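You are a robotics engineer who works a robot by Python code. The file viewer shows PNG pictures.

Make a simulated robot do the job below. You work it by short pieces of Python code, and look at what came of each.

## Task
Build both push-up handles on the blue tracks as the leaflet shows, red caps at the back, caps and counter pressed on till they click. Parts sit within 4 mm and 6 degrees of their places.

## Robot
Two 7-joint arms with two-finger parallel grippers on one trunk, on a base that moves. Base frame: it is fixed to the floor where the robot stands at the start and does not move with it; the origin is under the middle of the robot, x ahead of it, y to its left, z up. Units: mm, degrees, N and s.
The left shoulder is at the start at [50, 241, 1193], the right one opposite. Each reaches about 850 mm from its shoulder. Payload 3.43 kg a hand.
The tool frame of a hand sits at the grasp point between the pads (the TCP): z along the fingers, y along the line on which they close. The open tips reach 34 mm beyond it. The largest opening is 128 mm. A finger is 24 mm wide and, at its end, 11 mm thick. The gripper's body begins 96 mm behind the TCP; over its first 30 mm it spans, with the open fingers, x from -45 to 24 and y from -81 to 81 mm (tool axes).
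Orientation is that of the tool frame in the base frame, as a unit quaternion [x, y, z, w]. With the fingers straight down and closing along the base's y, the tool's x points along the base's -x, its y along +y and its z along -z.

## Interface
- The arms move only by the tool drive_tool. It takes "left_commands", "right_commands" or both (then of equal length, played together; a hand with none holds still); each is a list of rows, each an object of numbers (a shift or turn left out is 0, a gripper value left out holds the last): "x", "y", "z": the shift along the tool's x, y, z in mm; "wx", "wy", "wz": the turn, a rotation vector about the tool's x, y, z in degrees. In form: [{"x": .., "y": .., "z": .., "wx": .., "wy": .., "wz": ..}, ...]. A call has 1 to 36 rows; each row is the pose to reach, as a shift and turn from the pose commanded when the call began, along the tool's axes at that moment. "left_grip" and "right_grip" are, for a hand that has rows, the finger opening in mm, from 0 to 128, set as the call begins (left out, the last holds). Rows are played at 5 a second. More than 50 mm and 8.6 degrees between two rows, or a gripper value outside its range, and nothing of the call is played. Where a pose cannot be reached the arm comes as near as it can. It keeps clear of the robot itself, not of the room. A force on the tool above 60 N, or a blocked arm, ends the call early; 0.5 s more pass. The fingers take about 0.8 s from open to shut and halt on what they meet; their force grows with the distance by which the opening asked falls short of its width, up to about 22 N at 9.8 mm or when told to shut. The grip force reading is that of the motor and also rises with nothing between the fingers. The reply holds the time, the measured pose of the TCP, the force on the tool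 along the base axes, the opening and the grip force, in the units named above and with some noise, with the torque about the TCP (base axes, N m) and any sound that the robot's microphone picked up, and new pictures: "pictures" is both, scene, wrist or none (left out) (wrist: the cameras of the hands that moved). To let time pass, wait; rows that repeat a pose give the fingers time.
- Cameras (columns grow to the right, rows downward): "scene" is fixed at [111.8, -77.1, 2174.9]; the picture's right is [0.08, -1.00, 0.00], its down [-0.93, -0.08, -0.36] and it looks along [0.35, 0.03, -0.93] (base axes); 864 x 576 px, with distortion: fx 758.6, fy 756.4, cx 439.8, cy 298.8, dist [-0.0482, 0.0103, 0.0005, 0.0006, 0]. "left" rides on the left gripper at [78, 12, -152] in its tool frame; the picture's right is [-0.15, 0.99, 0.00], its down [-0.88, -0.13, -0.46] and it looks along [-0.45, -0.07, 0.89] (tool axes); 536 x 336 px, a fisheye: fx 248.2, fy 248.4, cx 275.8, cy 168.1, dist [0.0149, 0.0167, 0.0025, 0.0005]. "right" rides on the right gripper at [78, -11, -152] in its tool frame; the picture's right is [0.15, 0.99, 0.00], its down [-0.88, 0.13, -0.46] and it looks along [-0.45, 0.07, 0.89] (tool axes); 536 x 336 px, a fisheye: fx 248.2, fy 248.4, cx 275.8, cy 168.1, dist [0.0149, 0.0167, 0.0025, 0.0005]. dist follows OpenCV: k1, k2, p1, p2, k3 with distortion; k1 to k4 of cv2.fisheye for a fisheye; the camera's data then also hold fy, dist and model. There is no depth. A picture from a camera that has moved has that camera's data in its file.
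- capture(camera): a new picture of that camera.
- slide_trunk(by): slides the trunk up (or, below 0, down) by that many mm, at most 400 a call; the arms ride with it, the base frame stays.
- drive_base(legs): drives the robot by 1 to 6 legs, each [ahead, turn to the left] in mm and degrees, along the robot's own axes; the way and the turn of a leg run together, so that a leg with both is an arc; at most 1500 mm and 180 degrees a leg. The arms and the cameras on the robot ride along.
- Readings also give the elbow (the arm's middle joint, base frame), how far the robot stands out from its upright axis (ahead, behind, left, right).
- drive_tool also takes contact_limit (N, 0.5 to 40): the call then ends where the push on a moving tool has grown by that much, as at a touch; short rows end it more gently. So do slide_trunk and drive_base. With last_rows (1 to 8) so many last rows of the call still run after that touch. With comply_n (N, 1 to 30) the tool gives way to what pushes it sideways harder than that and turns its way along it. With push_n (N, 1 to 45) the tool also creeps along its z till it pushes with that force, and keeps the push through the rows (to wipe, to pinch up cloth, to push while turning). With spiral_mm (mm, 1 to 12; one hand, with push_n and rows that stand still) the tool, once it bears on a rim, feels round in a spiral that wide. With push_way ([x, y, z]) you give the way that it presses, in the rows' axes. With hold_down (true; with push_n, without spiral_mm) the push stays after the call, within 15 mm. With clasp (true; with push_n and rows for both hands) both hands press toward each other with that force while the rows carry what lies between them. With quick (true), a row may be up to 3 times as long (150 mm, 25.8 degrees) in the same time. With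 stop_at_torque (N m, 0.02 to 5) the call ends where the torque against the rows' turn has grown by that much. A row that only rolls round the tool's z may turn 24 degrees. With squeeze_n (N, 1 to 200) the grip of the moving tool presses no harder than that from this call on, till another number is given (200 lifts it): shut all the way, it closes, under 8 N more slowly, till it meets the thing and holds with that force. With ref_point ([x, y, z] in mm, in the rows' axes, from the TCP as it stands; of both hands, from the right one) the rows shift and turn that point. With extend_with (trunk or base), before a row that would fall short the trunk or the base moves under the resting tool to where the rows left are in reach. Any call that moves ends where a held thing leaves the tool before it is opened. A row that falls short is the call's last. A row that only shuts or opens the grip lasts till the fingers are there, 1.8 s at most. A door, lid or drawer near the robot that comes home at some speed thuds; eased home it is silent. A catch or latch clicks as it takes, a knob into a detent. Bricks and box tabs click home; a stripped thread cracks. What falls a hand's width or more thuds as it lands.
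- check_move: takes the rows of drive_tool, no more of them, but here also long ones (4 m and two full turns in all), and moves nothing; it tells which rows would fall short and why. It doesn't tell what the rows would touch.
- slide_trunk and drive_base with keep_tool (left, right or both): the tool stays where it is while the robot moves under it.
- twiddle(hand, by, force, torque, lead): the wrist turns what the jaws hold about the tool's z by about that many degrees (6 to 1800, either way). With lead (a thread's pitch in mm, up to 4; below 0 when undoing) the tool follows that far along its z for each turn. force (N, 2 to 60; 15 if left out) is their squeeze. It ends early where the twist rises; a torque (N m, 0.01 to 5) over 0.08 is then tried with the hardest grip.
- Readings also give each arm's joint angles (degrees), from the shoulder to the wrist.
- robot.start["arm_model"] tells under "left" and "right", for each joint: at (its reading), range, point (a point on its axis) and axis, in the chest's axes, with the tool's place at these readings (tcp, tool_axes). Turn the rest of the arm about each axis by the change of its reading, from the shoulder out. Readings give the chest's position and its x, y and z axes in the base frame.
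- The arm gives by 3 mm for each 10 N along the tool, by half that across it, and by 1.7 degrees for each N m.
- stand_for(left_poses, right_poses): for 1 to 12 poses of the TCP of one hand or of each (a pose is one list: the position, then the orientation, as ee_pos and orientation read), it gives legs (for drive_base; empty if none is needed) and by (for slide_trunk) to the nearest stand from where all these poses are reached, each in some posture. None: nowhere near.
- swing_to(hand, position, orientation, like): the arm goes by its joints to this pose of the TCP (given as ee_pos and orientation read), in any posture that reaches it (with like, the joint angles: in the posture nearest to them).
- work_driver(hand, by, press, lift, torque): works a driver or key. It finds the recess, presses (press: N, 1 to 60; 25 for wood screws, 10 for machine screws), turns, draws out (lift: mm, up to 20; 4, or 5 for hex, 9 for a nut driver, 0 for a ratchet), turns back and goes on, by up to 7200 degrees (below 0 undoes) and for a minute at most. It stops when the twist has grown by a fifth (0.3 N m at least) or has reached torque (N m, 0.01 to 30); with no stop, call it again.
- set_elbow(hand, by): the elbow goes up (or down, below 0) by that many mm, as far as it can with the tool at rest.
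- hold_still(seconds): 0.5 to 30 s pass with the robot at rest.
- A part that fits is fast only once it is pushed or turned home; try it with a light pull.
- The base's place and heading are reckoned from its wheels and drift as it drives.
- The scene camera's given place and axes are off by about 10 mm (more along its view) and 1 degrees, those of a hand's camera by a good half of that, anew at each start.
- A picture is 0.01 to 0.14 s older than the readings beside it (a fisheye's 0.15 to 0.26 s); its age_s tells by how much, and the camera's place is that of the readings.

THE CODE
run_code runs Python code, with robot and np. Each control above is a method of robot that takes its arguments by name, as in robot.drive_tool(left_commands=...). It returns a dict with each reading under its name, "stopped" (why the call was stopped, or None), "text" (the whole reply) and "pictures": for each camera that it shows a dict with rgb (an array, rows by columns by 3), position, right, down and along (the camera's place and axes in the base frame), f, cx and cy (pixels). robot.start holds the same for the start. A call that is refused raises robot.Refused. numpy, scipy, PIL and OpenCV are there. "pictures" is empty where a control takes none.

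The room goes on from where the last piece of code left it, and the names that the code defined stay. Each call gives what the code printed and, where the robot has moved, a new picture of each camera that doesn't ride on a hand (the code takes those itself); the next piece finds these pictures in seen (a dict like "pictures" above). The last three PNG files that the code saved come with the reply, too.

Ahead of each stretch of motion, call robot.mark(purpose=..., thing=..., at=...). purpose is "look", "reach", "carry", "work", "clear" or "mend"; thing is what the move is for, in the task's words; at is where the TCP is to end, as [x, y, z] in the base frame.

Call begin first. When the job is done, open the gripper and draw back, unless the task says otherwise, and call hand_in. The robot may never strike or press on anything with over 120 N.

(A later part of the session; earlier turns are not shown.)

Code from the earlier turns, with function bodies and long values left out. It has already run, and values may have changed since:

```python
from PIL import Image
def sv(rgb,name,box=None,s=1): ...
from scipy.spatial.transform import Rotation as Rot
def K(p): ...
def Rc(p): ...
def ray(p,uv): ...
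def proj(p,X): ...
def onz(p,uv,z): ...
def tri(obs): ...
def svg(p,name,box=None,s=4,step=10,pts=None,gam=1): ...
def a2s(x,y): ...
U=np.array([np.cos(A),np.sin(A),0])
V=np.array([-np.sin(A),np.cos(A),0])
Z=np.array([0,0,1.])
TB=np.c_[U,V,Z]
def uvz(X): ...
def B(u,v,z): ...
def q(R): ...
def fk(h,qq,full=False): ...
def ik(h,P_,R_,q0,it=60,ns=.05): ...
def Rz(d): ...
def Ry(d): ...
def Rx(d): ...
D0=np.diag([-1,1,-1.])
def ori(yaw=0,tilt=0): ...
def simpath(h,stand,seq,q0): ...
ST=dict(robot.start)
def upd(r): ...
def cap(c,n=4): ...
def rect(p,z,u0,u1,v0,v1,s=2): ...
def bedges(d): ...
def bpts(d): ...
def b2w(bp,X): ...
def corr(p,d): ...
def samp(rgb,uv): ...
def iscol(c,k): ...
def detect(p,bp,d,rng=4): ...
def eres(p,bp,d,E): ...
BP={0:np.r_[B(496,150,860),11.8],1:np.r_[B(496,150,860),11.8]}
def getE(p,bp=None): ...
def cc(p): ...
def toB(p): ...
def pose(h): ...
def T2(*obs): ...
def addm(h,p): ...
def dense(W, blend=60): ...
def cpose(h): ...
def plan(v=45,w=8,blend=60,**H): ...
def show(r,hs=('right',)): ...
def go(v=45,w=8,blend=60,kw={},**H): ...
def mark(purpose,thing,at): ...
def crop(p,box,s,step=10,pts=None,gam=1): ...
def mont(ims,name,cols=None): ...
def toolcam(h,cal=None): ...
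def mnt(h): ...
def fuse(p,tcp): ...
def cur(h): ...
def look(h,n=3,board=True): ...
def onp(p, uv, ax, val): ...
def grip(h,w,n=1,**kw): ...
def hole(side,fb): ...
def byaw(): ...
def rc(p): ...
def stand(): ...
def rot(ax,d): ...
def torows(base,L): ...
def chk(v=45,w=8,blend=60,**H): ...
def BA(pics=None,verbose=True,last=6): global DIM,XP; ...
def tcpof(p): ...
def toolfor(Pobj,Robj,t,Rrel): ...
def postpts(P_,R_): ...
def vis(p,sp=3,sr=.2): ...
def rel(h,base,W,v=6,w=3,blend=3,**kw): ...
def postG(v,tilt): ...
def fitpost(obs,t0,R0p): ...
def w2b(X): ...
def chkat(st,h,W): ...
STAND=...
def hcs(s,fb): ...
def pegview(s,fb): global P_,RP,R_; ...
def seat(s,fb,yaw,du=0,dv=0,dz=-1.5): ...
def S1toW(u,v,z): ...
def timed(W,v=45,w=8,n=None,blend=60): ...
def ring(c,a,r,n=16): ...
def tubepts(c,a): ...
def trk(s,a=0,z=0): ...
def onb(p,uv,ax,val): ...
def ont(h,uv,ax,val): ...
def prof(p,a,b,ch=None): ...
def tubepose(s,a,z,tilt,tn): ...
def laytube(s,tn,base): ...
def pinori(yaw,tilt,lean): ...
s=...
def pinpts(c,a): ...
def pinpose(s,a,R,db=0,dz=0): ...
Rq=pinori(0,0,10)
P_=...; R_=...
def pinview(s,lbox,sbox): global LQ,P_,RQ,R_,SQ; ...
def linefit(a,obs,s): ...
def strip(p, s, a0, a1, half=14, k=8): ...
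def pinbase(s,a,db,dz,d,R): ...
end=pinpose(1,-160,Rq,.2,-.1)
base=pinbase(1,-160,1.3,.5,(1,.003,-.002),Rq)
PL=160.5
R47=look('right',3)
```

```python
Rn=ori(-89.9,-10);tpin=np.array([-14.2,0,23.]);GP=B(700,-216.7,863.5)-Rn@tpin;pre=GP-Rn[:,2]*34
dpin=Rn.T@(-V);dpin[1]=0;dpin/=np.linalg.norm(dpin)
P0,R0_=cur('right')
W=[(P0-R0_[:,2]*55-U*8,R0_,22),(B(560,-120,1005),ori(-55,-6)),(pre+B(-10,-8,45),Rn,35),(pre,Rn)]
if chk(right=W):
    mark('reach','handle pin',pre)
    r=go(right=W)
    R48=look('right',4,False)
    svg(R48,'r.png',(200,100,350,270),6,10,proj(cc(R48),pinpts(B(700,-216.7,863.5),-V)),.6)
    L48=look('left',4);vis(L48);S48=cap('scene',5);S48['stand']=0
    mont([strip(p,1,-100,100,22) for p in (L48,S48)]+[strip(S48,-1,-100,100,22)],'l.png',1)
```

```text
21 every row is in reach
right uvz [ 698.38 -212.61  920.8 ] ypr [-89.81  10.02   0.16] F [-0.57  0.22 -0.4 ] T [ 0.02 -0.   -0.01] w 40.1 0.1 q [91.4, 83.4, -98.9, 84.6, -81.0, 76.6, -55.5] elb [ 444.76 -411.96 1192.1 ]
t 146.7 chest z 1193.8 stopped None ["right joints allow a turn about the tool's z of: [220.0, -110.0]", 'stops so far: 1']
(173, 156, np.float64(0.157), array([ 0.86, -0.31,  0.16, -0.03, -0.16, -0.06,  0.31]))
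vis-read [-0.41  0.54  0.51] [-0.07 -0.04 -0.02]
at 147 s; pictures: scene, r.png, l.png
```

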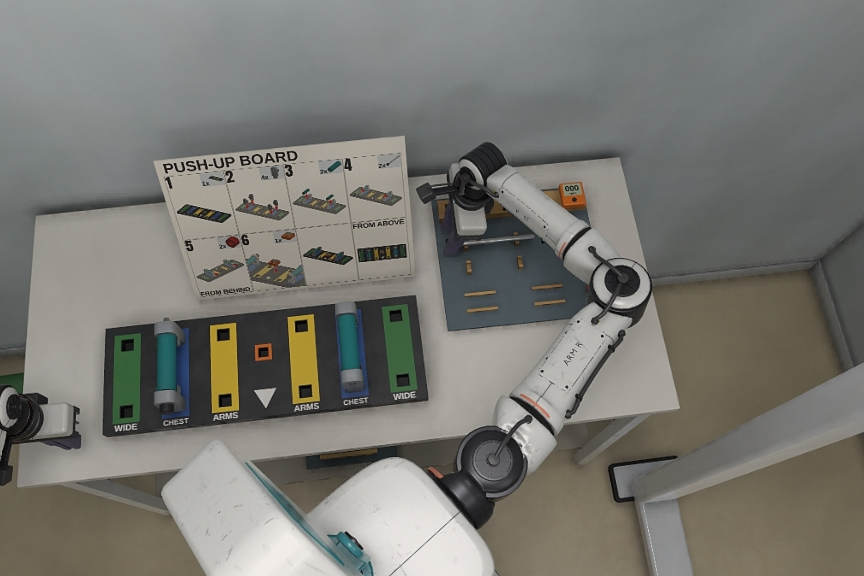

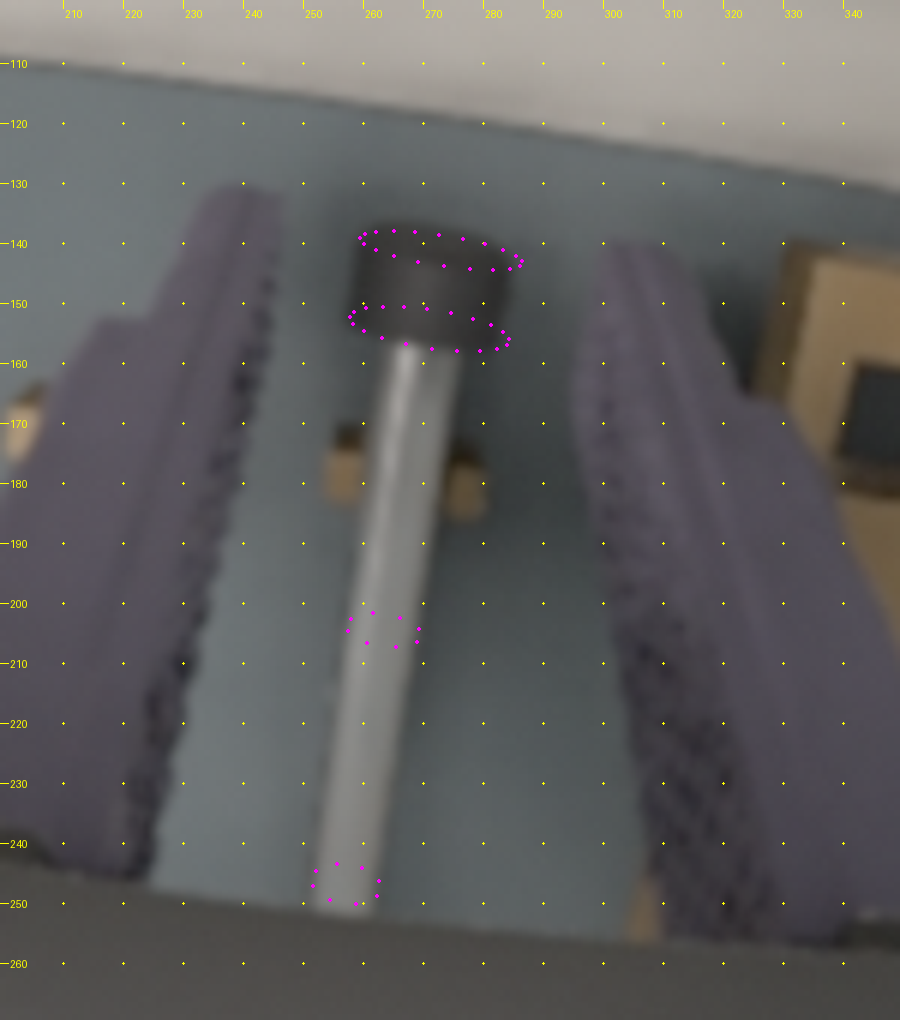

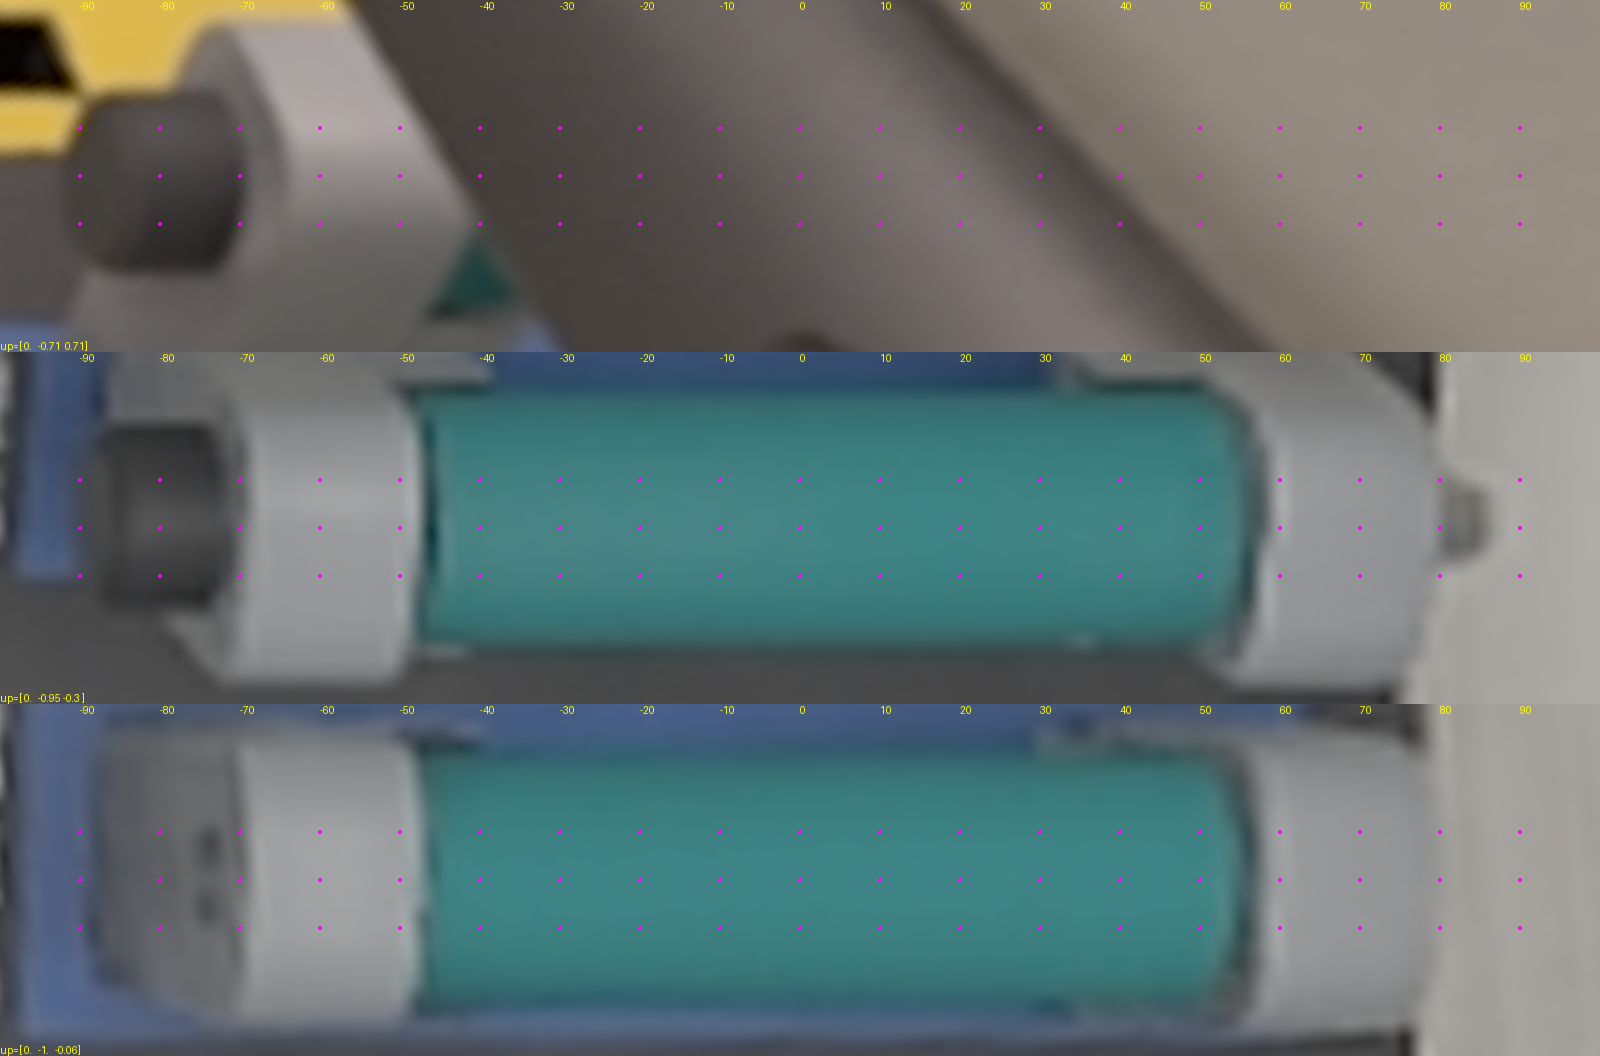

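```python
GP=GP+B(-.6,.3,0)
mark('reach','handle pin',GP)
b=R48['tcp'];r=rel('right',((b[0]+pre)/2,b[1]),[(GP,Rn)],v=12)
def pinview(s,a0,a1):
    global RQ,LQ,SQ,P_,R_
    RQ=look('right',4);LQ=look('left',8);vis(LQ);SQ=cap('scene',6);SQ['stand']=0
    P_,R_=RQ['tcp'];RQ['sig']=3
    if len(RQ['E'])>40: P_,R_=vis(RQ,1.5,.1)
    print('tip',w2b(P_+R_@(tpin+PL*dpin)),'head',w2b(P_+R_@tpin))
    mont([strip(p,s,a0,a1,16) for p in (LQ,SQ,RQ)],'l.png',1)
if not r['stopped'] and np.linalg.norm(ST['right_contact_force'])<5:
    grip('right',0)
    R49=look('right',5,False)
    Rq=pinori(0,-10,-20);hov=pinpose(-1,-73.5-PL-7,Rq);print(uvz(hov[0]))
    W=[(GP+Z*70,Rn,30),(B(470,-130,995),ori(-72,-10)),(hov[0]+B(8,-5,42),pinori(-6,-10,-20),15),(hov[0]+B(0,0,22),Rq,10),hov]
    WL=[(B(368,400,968),ori(0,0)),(B(368,290,968),ori(0,0)),(B(385,250,945),ori(0,0))]
    if 21<ST['right_width']<25 and chk(right=W,left=WL):
        mark('carry','handle pin',hov[0])
        r=go(v=33,right=W,left=WL)
        pinview(-1,-255,-55)
        pt=pinpts(tpin,dpin)
        mont([crop(p,(230,120,310,265),6,10,proj(toolcam('right'),pt),.55) for p in (R49,RQ)],'a.png');svg(LQ,'r.png',None,2.5,20,None,.8)
```

```text
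right uvz [ 698.13 -205.51  887.6 ] ypr [-89.81  10.02   0.16] F [-0.58  0.63  0.8 ] T [-0.01  0.02  0.01] w 40.1 0.1 q [87.4, 81.8, -100.4, 83.8, -80.6, 71.1, -55.5] elb [ 453.69 -406.36 1186.9 ]
t 148.3 chest z 1193.8 stopped None ["right joints allow a turn about the tool's z of: [220.0, -110.0]", 'stops so far: 1']
right uvz [ 699.08 -206.32  888.2 ] ypr [-90.32  10.13  -0.12] F [0.84 0.13 1.1 ] T [ 0.03 -0.01 -0.03] w 22.8 21.8 q [87.4, 81.6, -100.3, 83.4, -80.3, 71.4, -55.3] elb [ 453.97 -404.99 1185.9 ]
t 149.1 chest z 1193.8 stopped None ["right joints allow a turn about the tool's z of: [220.0, -110.0]", 'stops so far: 1']
[249.6    1.35 946.67]
21 every row is in reach
right uvz [248.29  -2.22 944.7 ] ypr [ -2.77   9.58 -20.46] F [ 0.08 -0.12 -1.5 ] T [ 0.05  0.04 -0.03] w 22.8 22.2 q [94.4, 21.9, -99.5, 132.5, -69.9, 85.0, -36.2] elb [ 521.09 -101.81 1208.8 ]
left uvz [387.   248.51 945.2 ] ypr [-0.09 -0.01  0.11] F [-0.29 -1.88 -0.1 ] T [ 0.03 -0.02 -0.01] w 4.1 0.1 q [98.9, 16.9, -102.3, 95.4, 97.6, -79.6, 41.9] elb [ 153.89  430.53 1233.1 ]
t 154.3 chest z 1188.6 stopped None ["left joints allow a turn about the tool's z of: [210.0, -130.0]", "right joints allow a turn about the tool's z of: [270.0, 0.0]", 'stops so far: 1']
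(0, 0)
(100, 96, np.float64(0.146), array([ 1.95, -0.64, -0.06, -0.01, -0.15,  0.02,  0.28]))
vis-read [-0.37  1.54 -0.16] [-0.1   0.02 -0.08]
tip [ -81.48 -162.35   54.71] head [-241.98 -163.09   55.41]
at 154 s; pictures: scene, l.png, a.png, r.png
```

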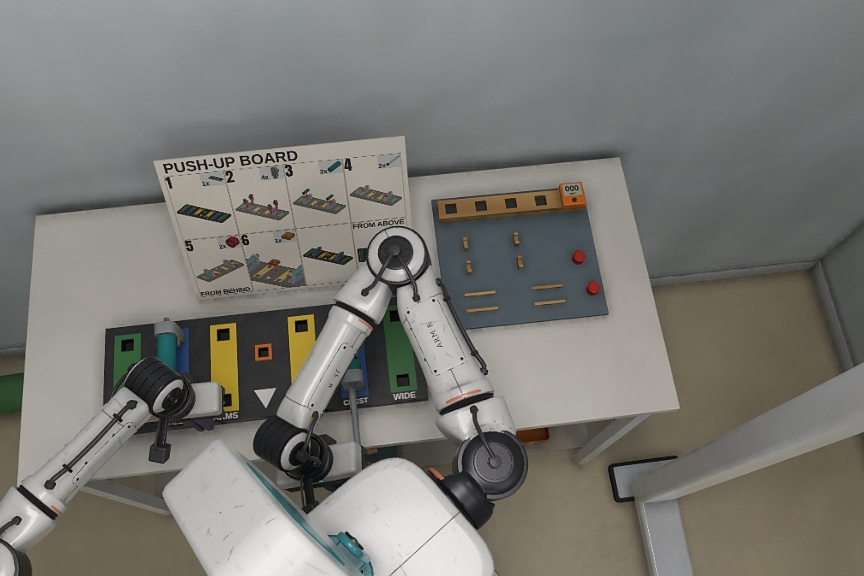

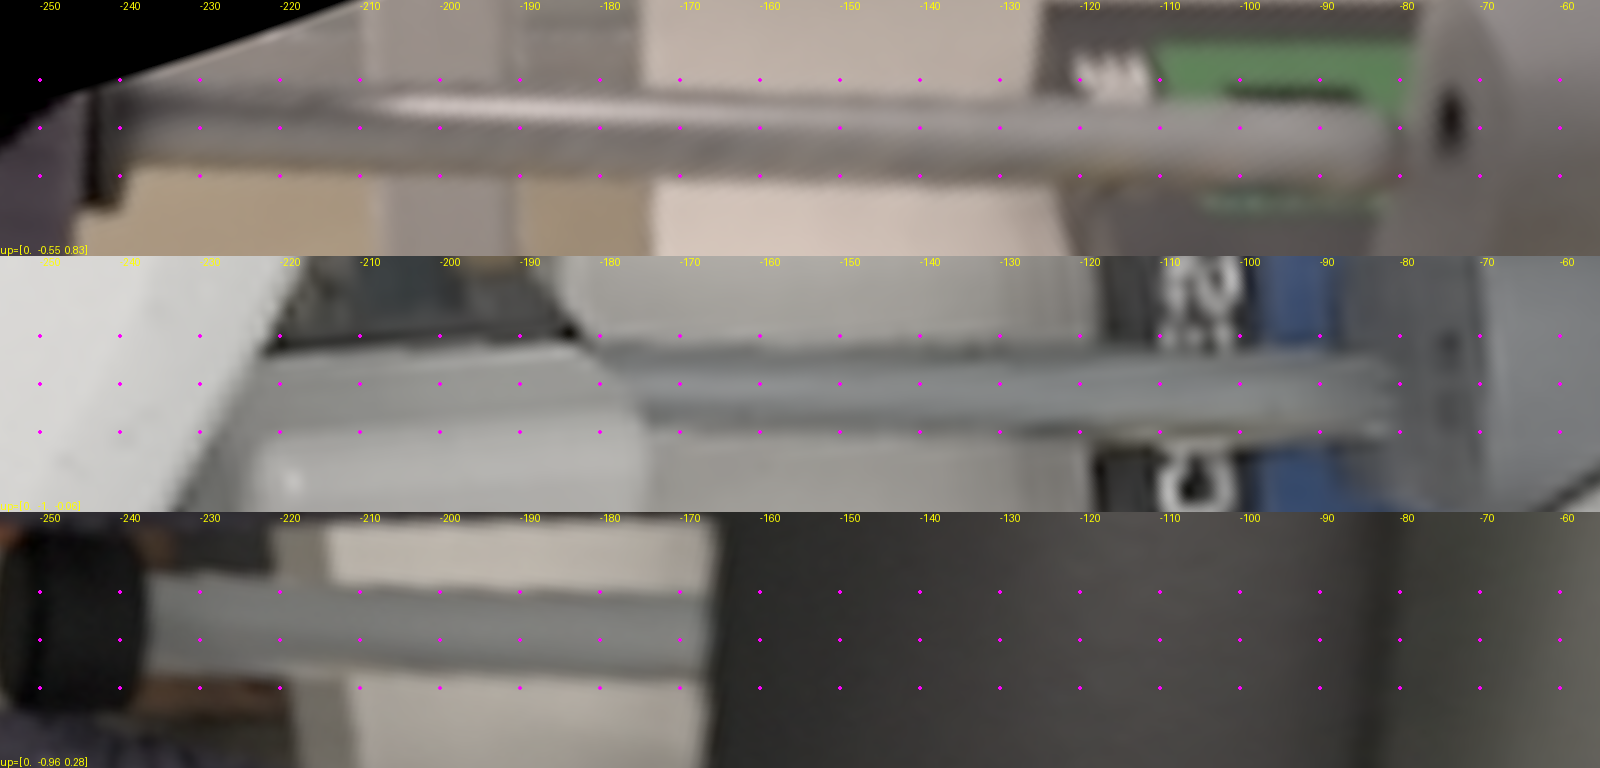

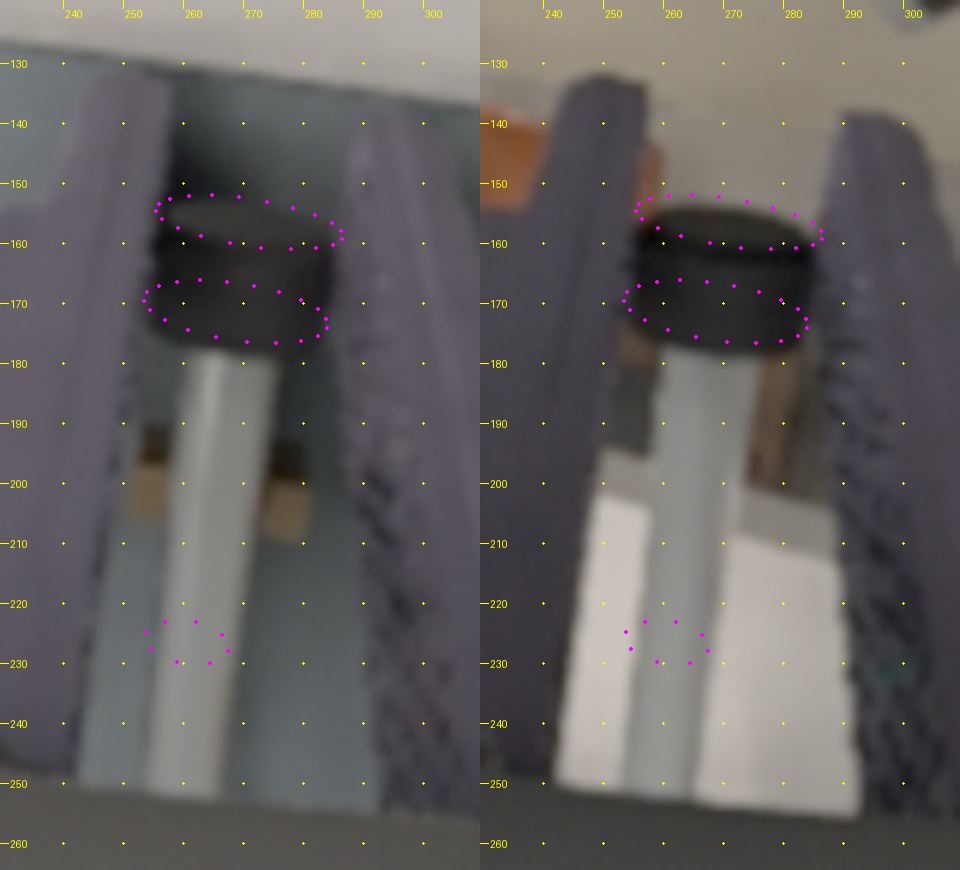

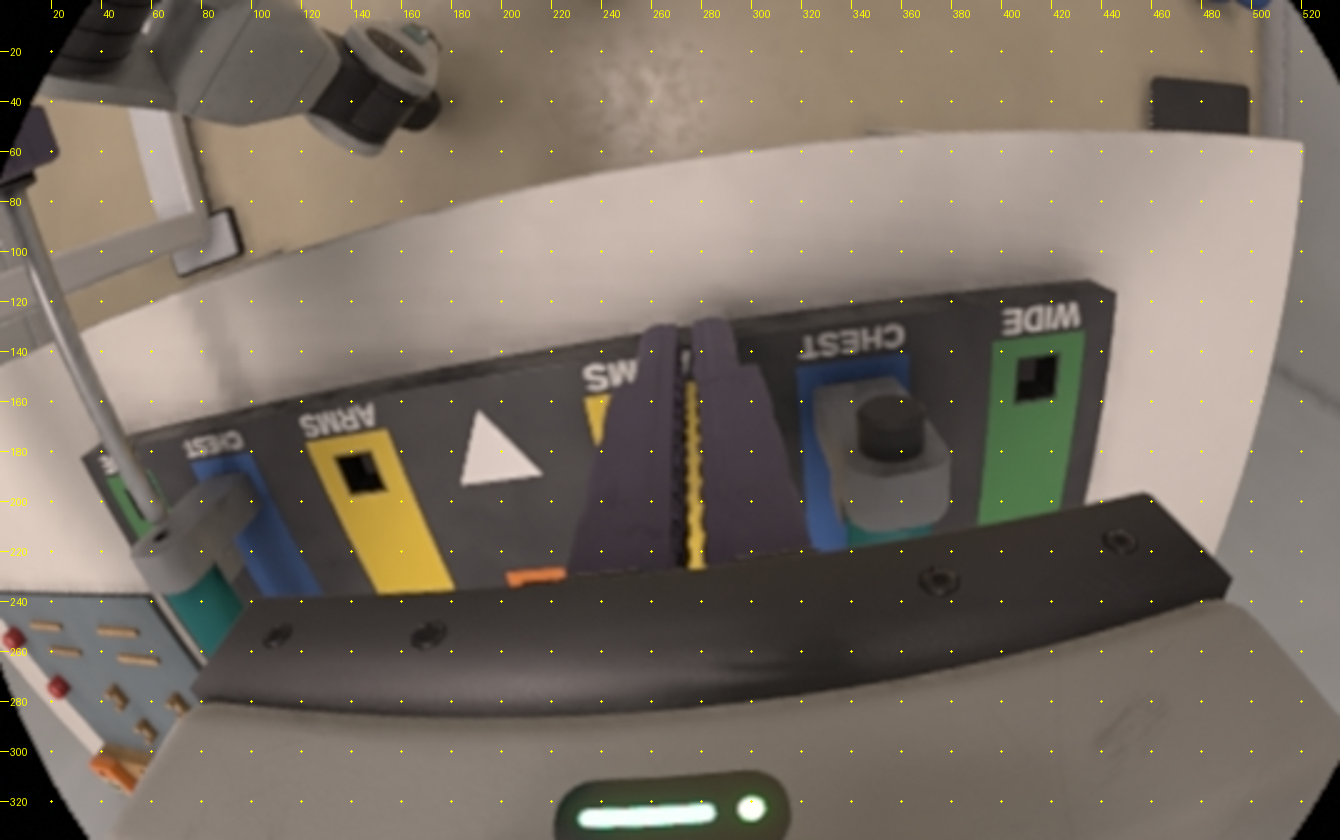

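```python
print(tpin,dpin,PL,s)
print(cur('right'))
```

```text
[-14.2   0.   23. ] [-0.98  0.   -0.17] 160.5 1
(array([243.8,  49.2, 945.1]), array([[-0.97, -0.21, -0.1 ],
       [-0.16,  0.92, -0.37],
       [ 0.17, -0.34, -0.92]]))
at 154 s; pictures: none, as the robot has not moved
```

```python
s=-1
pinview(s,-250,-55)
print(Rq, uvz(P_), Rot.from_matrix(TB.T@R_@D0).as_euler('ZYX',degrees=True), Rot.from_matrix(TB.T@Rq@D0).as_euler('ZYX',degrees=True))
Image.fromarray(np.asarray(SQ['rgb']).astype(np.uint8)).resize((1296,864)).save('s.png')
```

```text
(0, 0)
(98, 95, np.float64(0.152), array([ 1.87, -0.54, -0.08,  0.01, -0.14,  0.02,  0.28]))
vis-read [-0.4   1.51 -0.17] [-0.1   0.01 -0.08]
tip [ -81.48 -162.35   54.71] head [-241.98 -163.09   55.41]
[[-0.97 -0.2  -0.1 ]
 [-0.15  0.92 -0.37]
 [ 0.16 -0.34 -0.93]] [248.71  -1.7  945.1 ] [ -2.74   9.63 -20.43] [ -2.98   9.39 -20.28]
at 154 s; pictures: l.png, s.png
```

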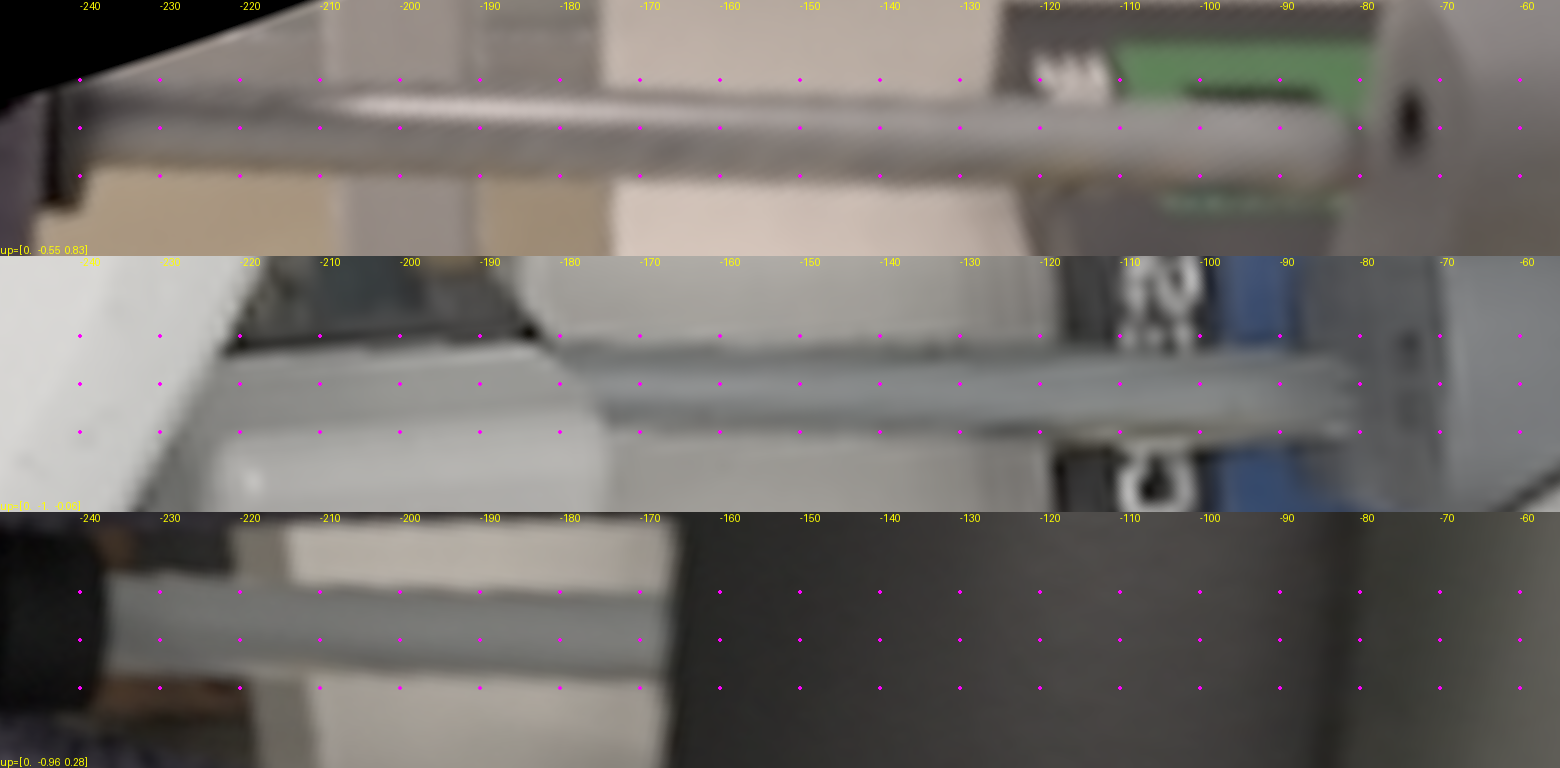

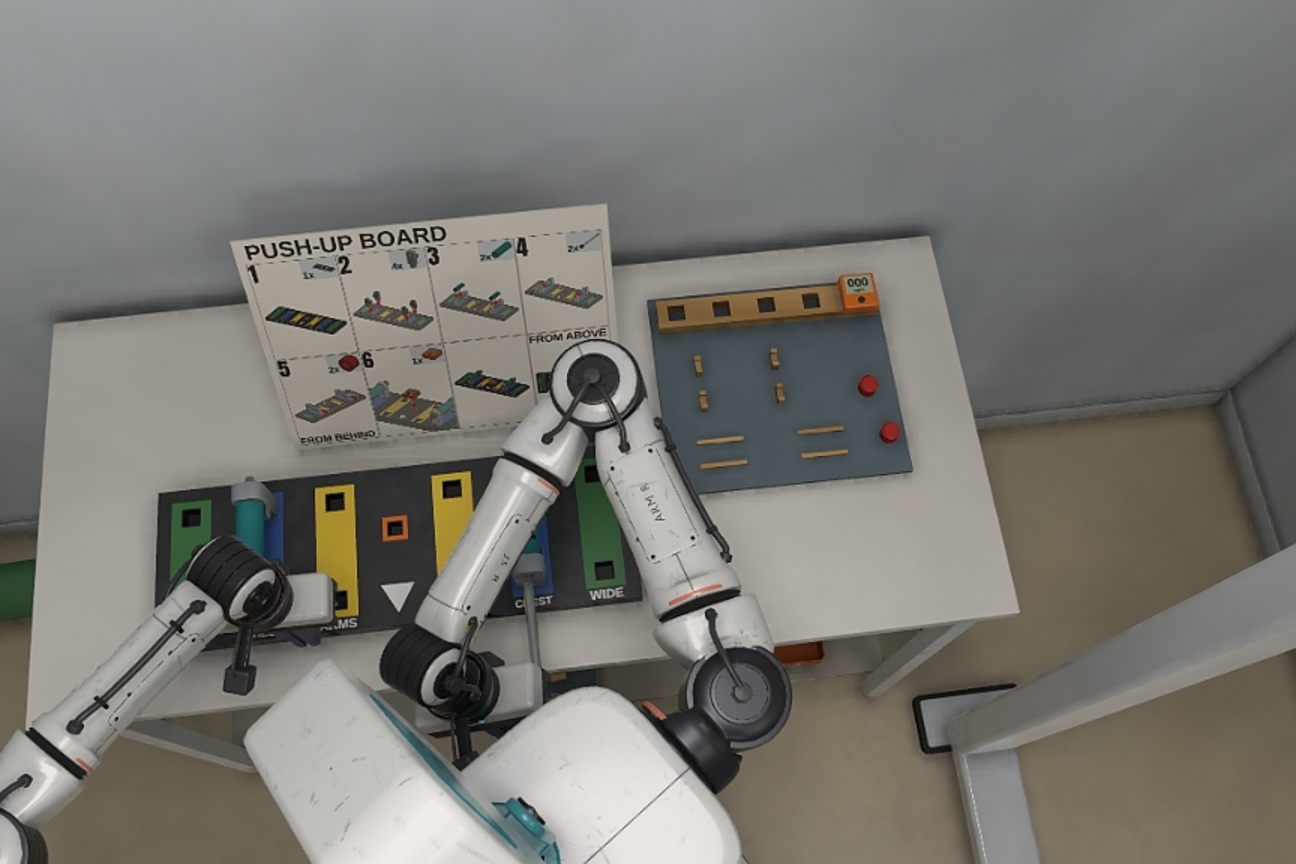

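```python
def pinbase(s,a,db,dz,d,R):
    Rb=Rz(BP[STAND][3]);d=Rb@np.array(d,float);d/=np.linalg.norm(d);c=np.cross(R@dpin,d)
    Rr=Rot.from_rotvec(c).as_matrix()@R
    return pinpose(s,a,Rr,db,dz)
print(Rz(BP[STAND][3]).T@Rq@dpin)
base=pinbase(s,-242,-1.3,-0.3,(1,.019,-.011),Rq)
mark('work','pin',pinpose(s,-72,Rq)[0])
r=rel('right',base,[pinpose(s,-239.5,Rq,-.2,0),pinpose(s,-160,Rq,-.2,0)],v=5,blend=1.5,contact_limit=4)
pinview(s,-200,-45)
```

```text
[ 1. -0.  0.]
right uvz [331.04   0.21 945.9 ] ypr [ -3.67   8.71 -20.46] F [0.22 0.57 0.1 ] T [0.01 0.05 0.03] w 22.8 21.5 q [95.3, 33.6, -100.4, 126.5, -71.3, 91.6, -51.4] elb [ 534.11 -166.64 1211.2 ]
t 158.3 chest z 1188.6 stopped None ["right joints allow a turn about the tool's z of: [250.0, -120.0]", 'stops so far: 1']
(34, 33, np.float64(0.154), array([-0.73, -3.27, -0.17, -0.08,  0.1 ,  0.01,  0.19]))
(113, 106, np.float64(0.169), array([ 1.09, -0.8 ,  0.03, -0.1 , -0.13,  0.01,  0.26]))
vis-read [-0.35  0.64 -0.2 ] [-0.08 -0.06 -0.07]
tip [   1.46 -164.04   58.18] head [-159.02 -162.07   56.36]
at 158 s; pictures: scene, l.png
```

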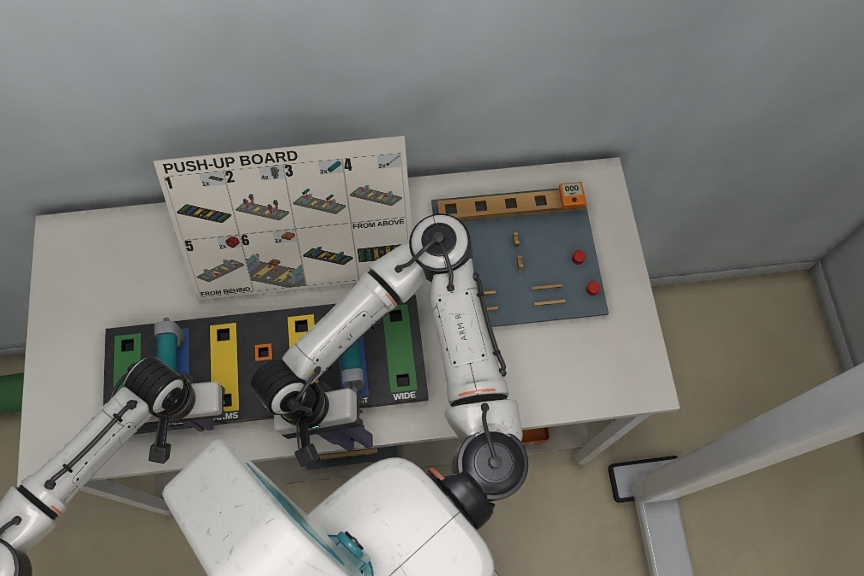

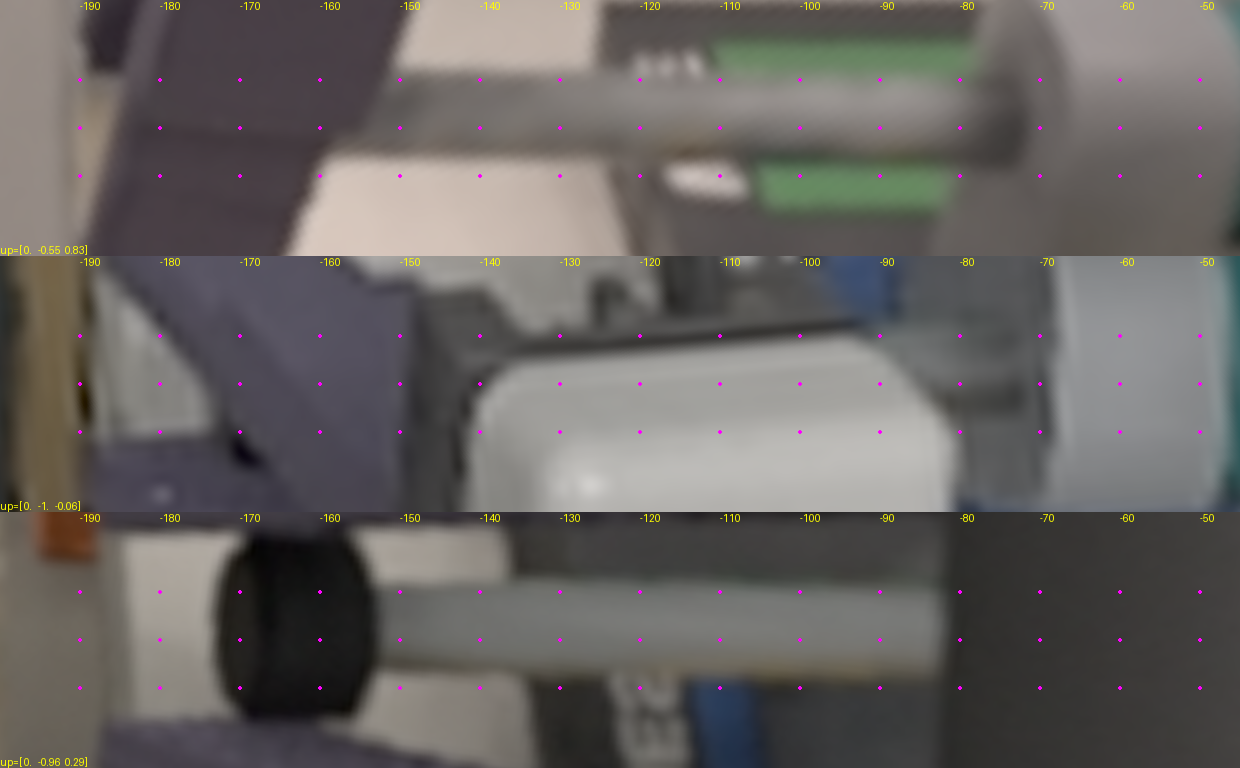

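```python
base=pinbase(s,-159.5,-1.6,0.7,(1,.005,-.002),Rq)
r=rel('right',base,[pinpose(s,-150,Rq,-.3,0),pinpose(s,-71.5,Rq,-.3,0)],v=5,blend=3,contact_limit=4)
pinview(s,-105,105)
```

```text
right uvz [417.84   0.05 947.9 ] ypr [ -4.1    8.51 -20.4 ] F [-0.94 -0.11 -1.6 ] T [0.03 0.04 0.05] w 22.8 22.0 q [96.0, 40.9, -101.6, 115.5, -73.6, 96.9, -68.6] elb [ 534.33 -204.69 1214.  ]
t 162.7 chest z 1190.7 stopped None ["right joints allow a turn about the tool's z of: [260.0, -100.0]", 'stops so far: 1']
(114, 112, np.float64(0.177), array([-0.23,  0.33, -0.67,  0.22, -0.09, -0.  ,  0.35]))
(103, 100, np.float64(0.181), array([ 1.12, -0.77,  0.13, -0.12, -0.14,  0.  ,  0.27]))
vis-read [-0.14  0.62 -0.21] [-0.11 -0.04 -0.05]
vis-read [-0.53 -0.39  0.56] [-0.11  0.09 -0.07]
tip [  87.61 -166.2    60.52] head [ -72.85 -163.     58.53]
at 163 s; pictures: scene, l.png
```

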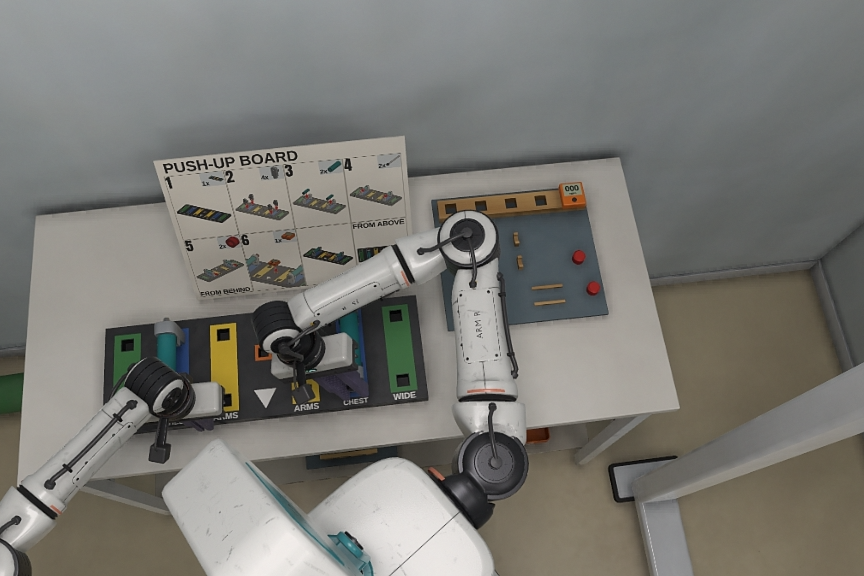

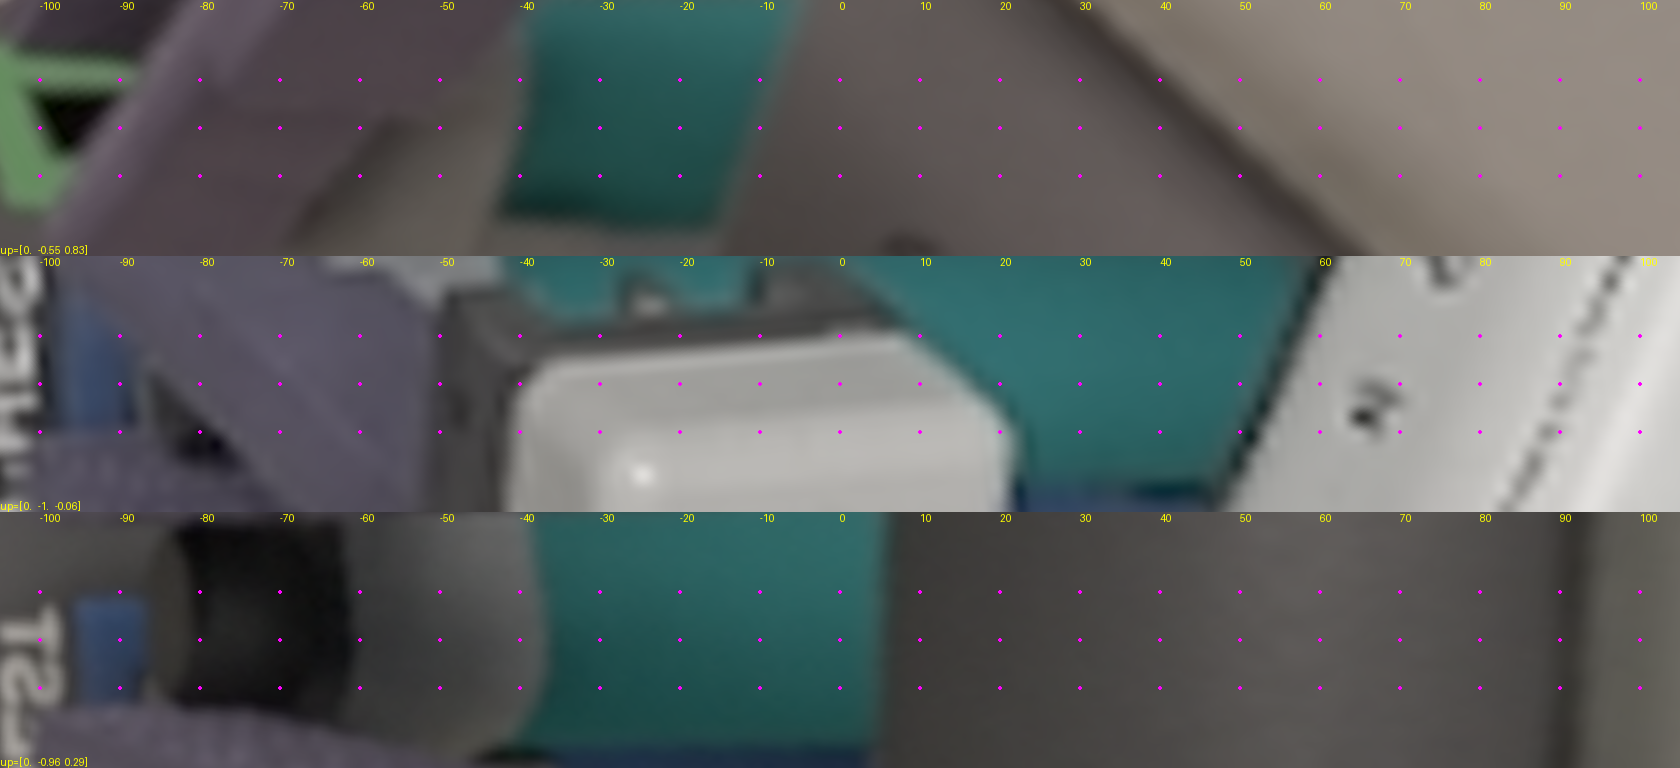

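```python
Image.fromarray((255*(np.asarray(RQ['rgb'])/255.)**.7).astype(np.uint8)).resize((1608,1008),Image.BICUBIC).save('r.png')
Image.fromarray((255*(np.asarray(LQ['rgb'])/255.)**.7).astype(np.uint8)).resize((1608,1008),Image.BICUBIC).save('l.png')
```

```text
at 163 s; pictures: r.png, l.png
```

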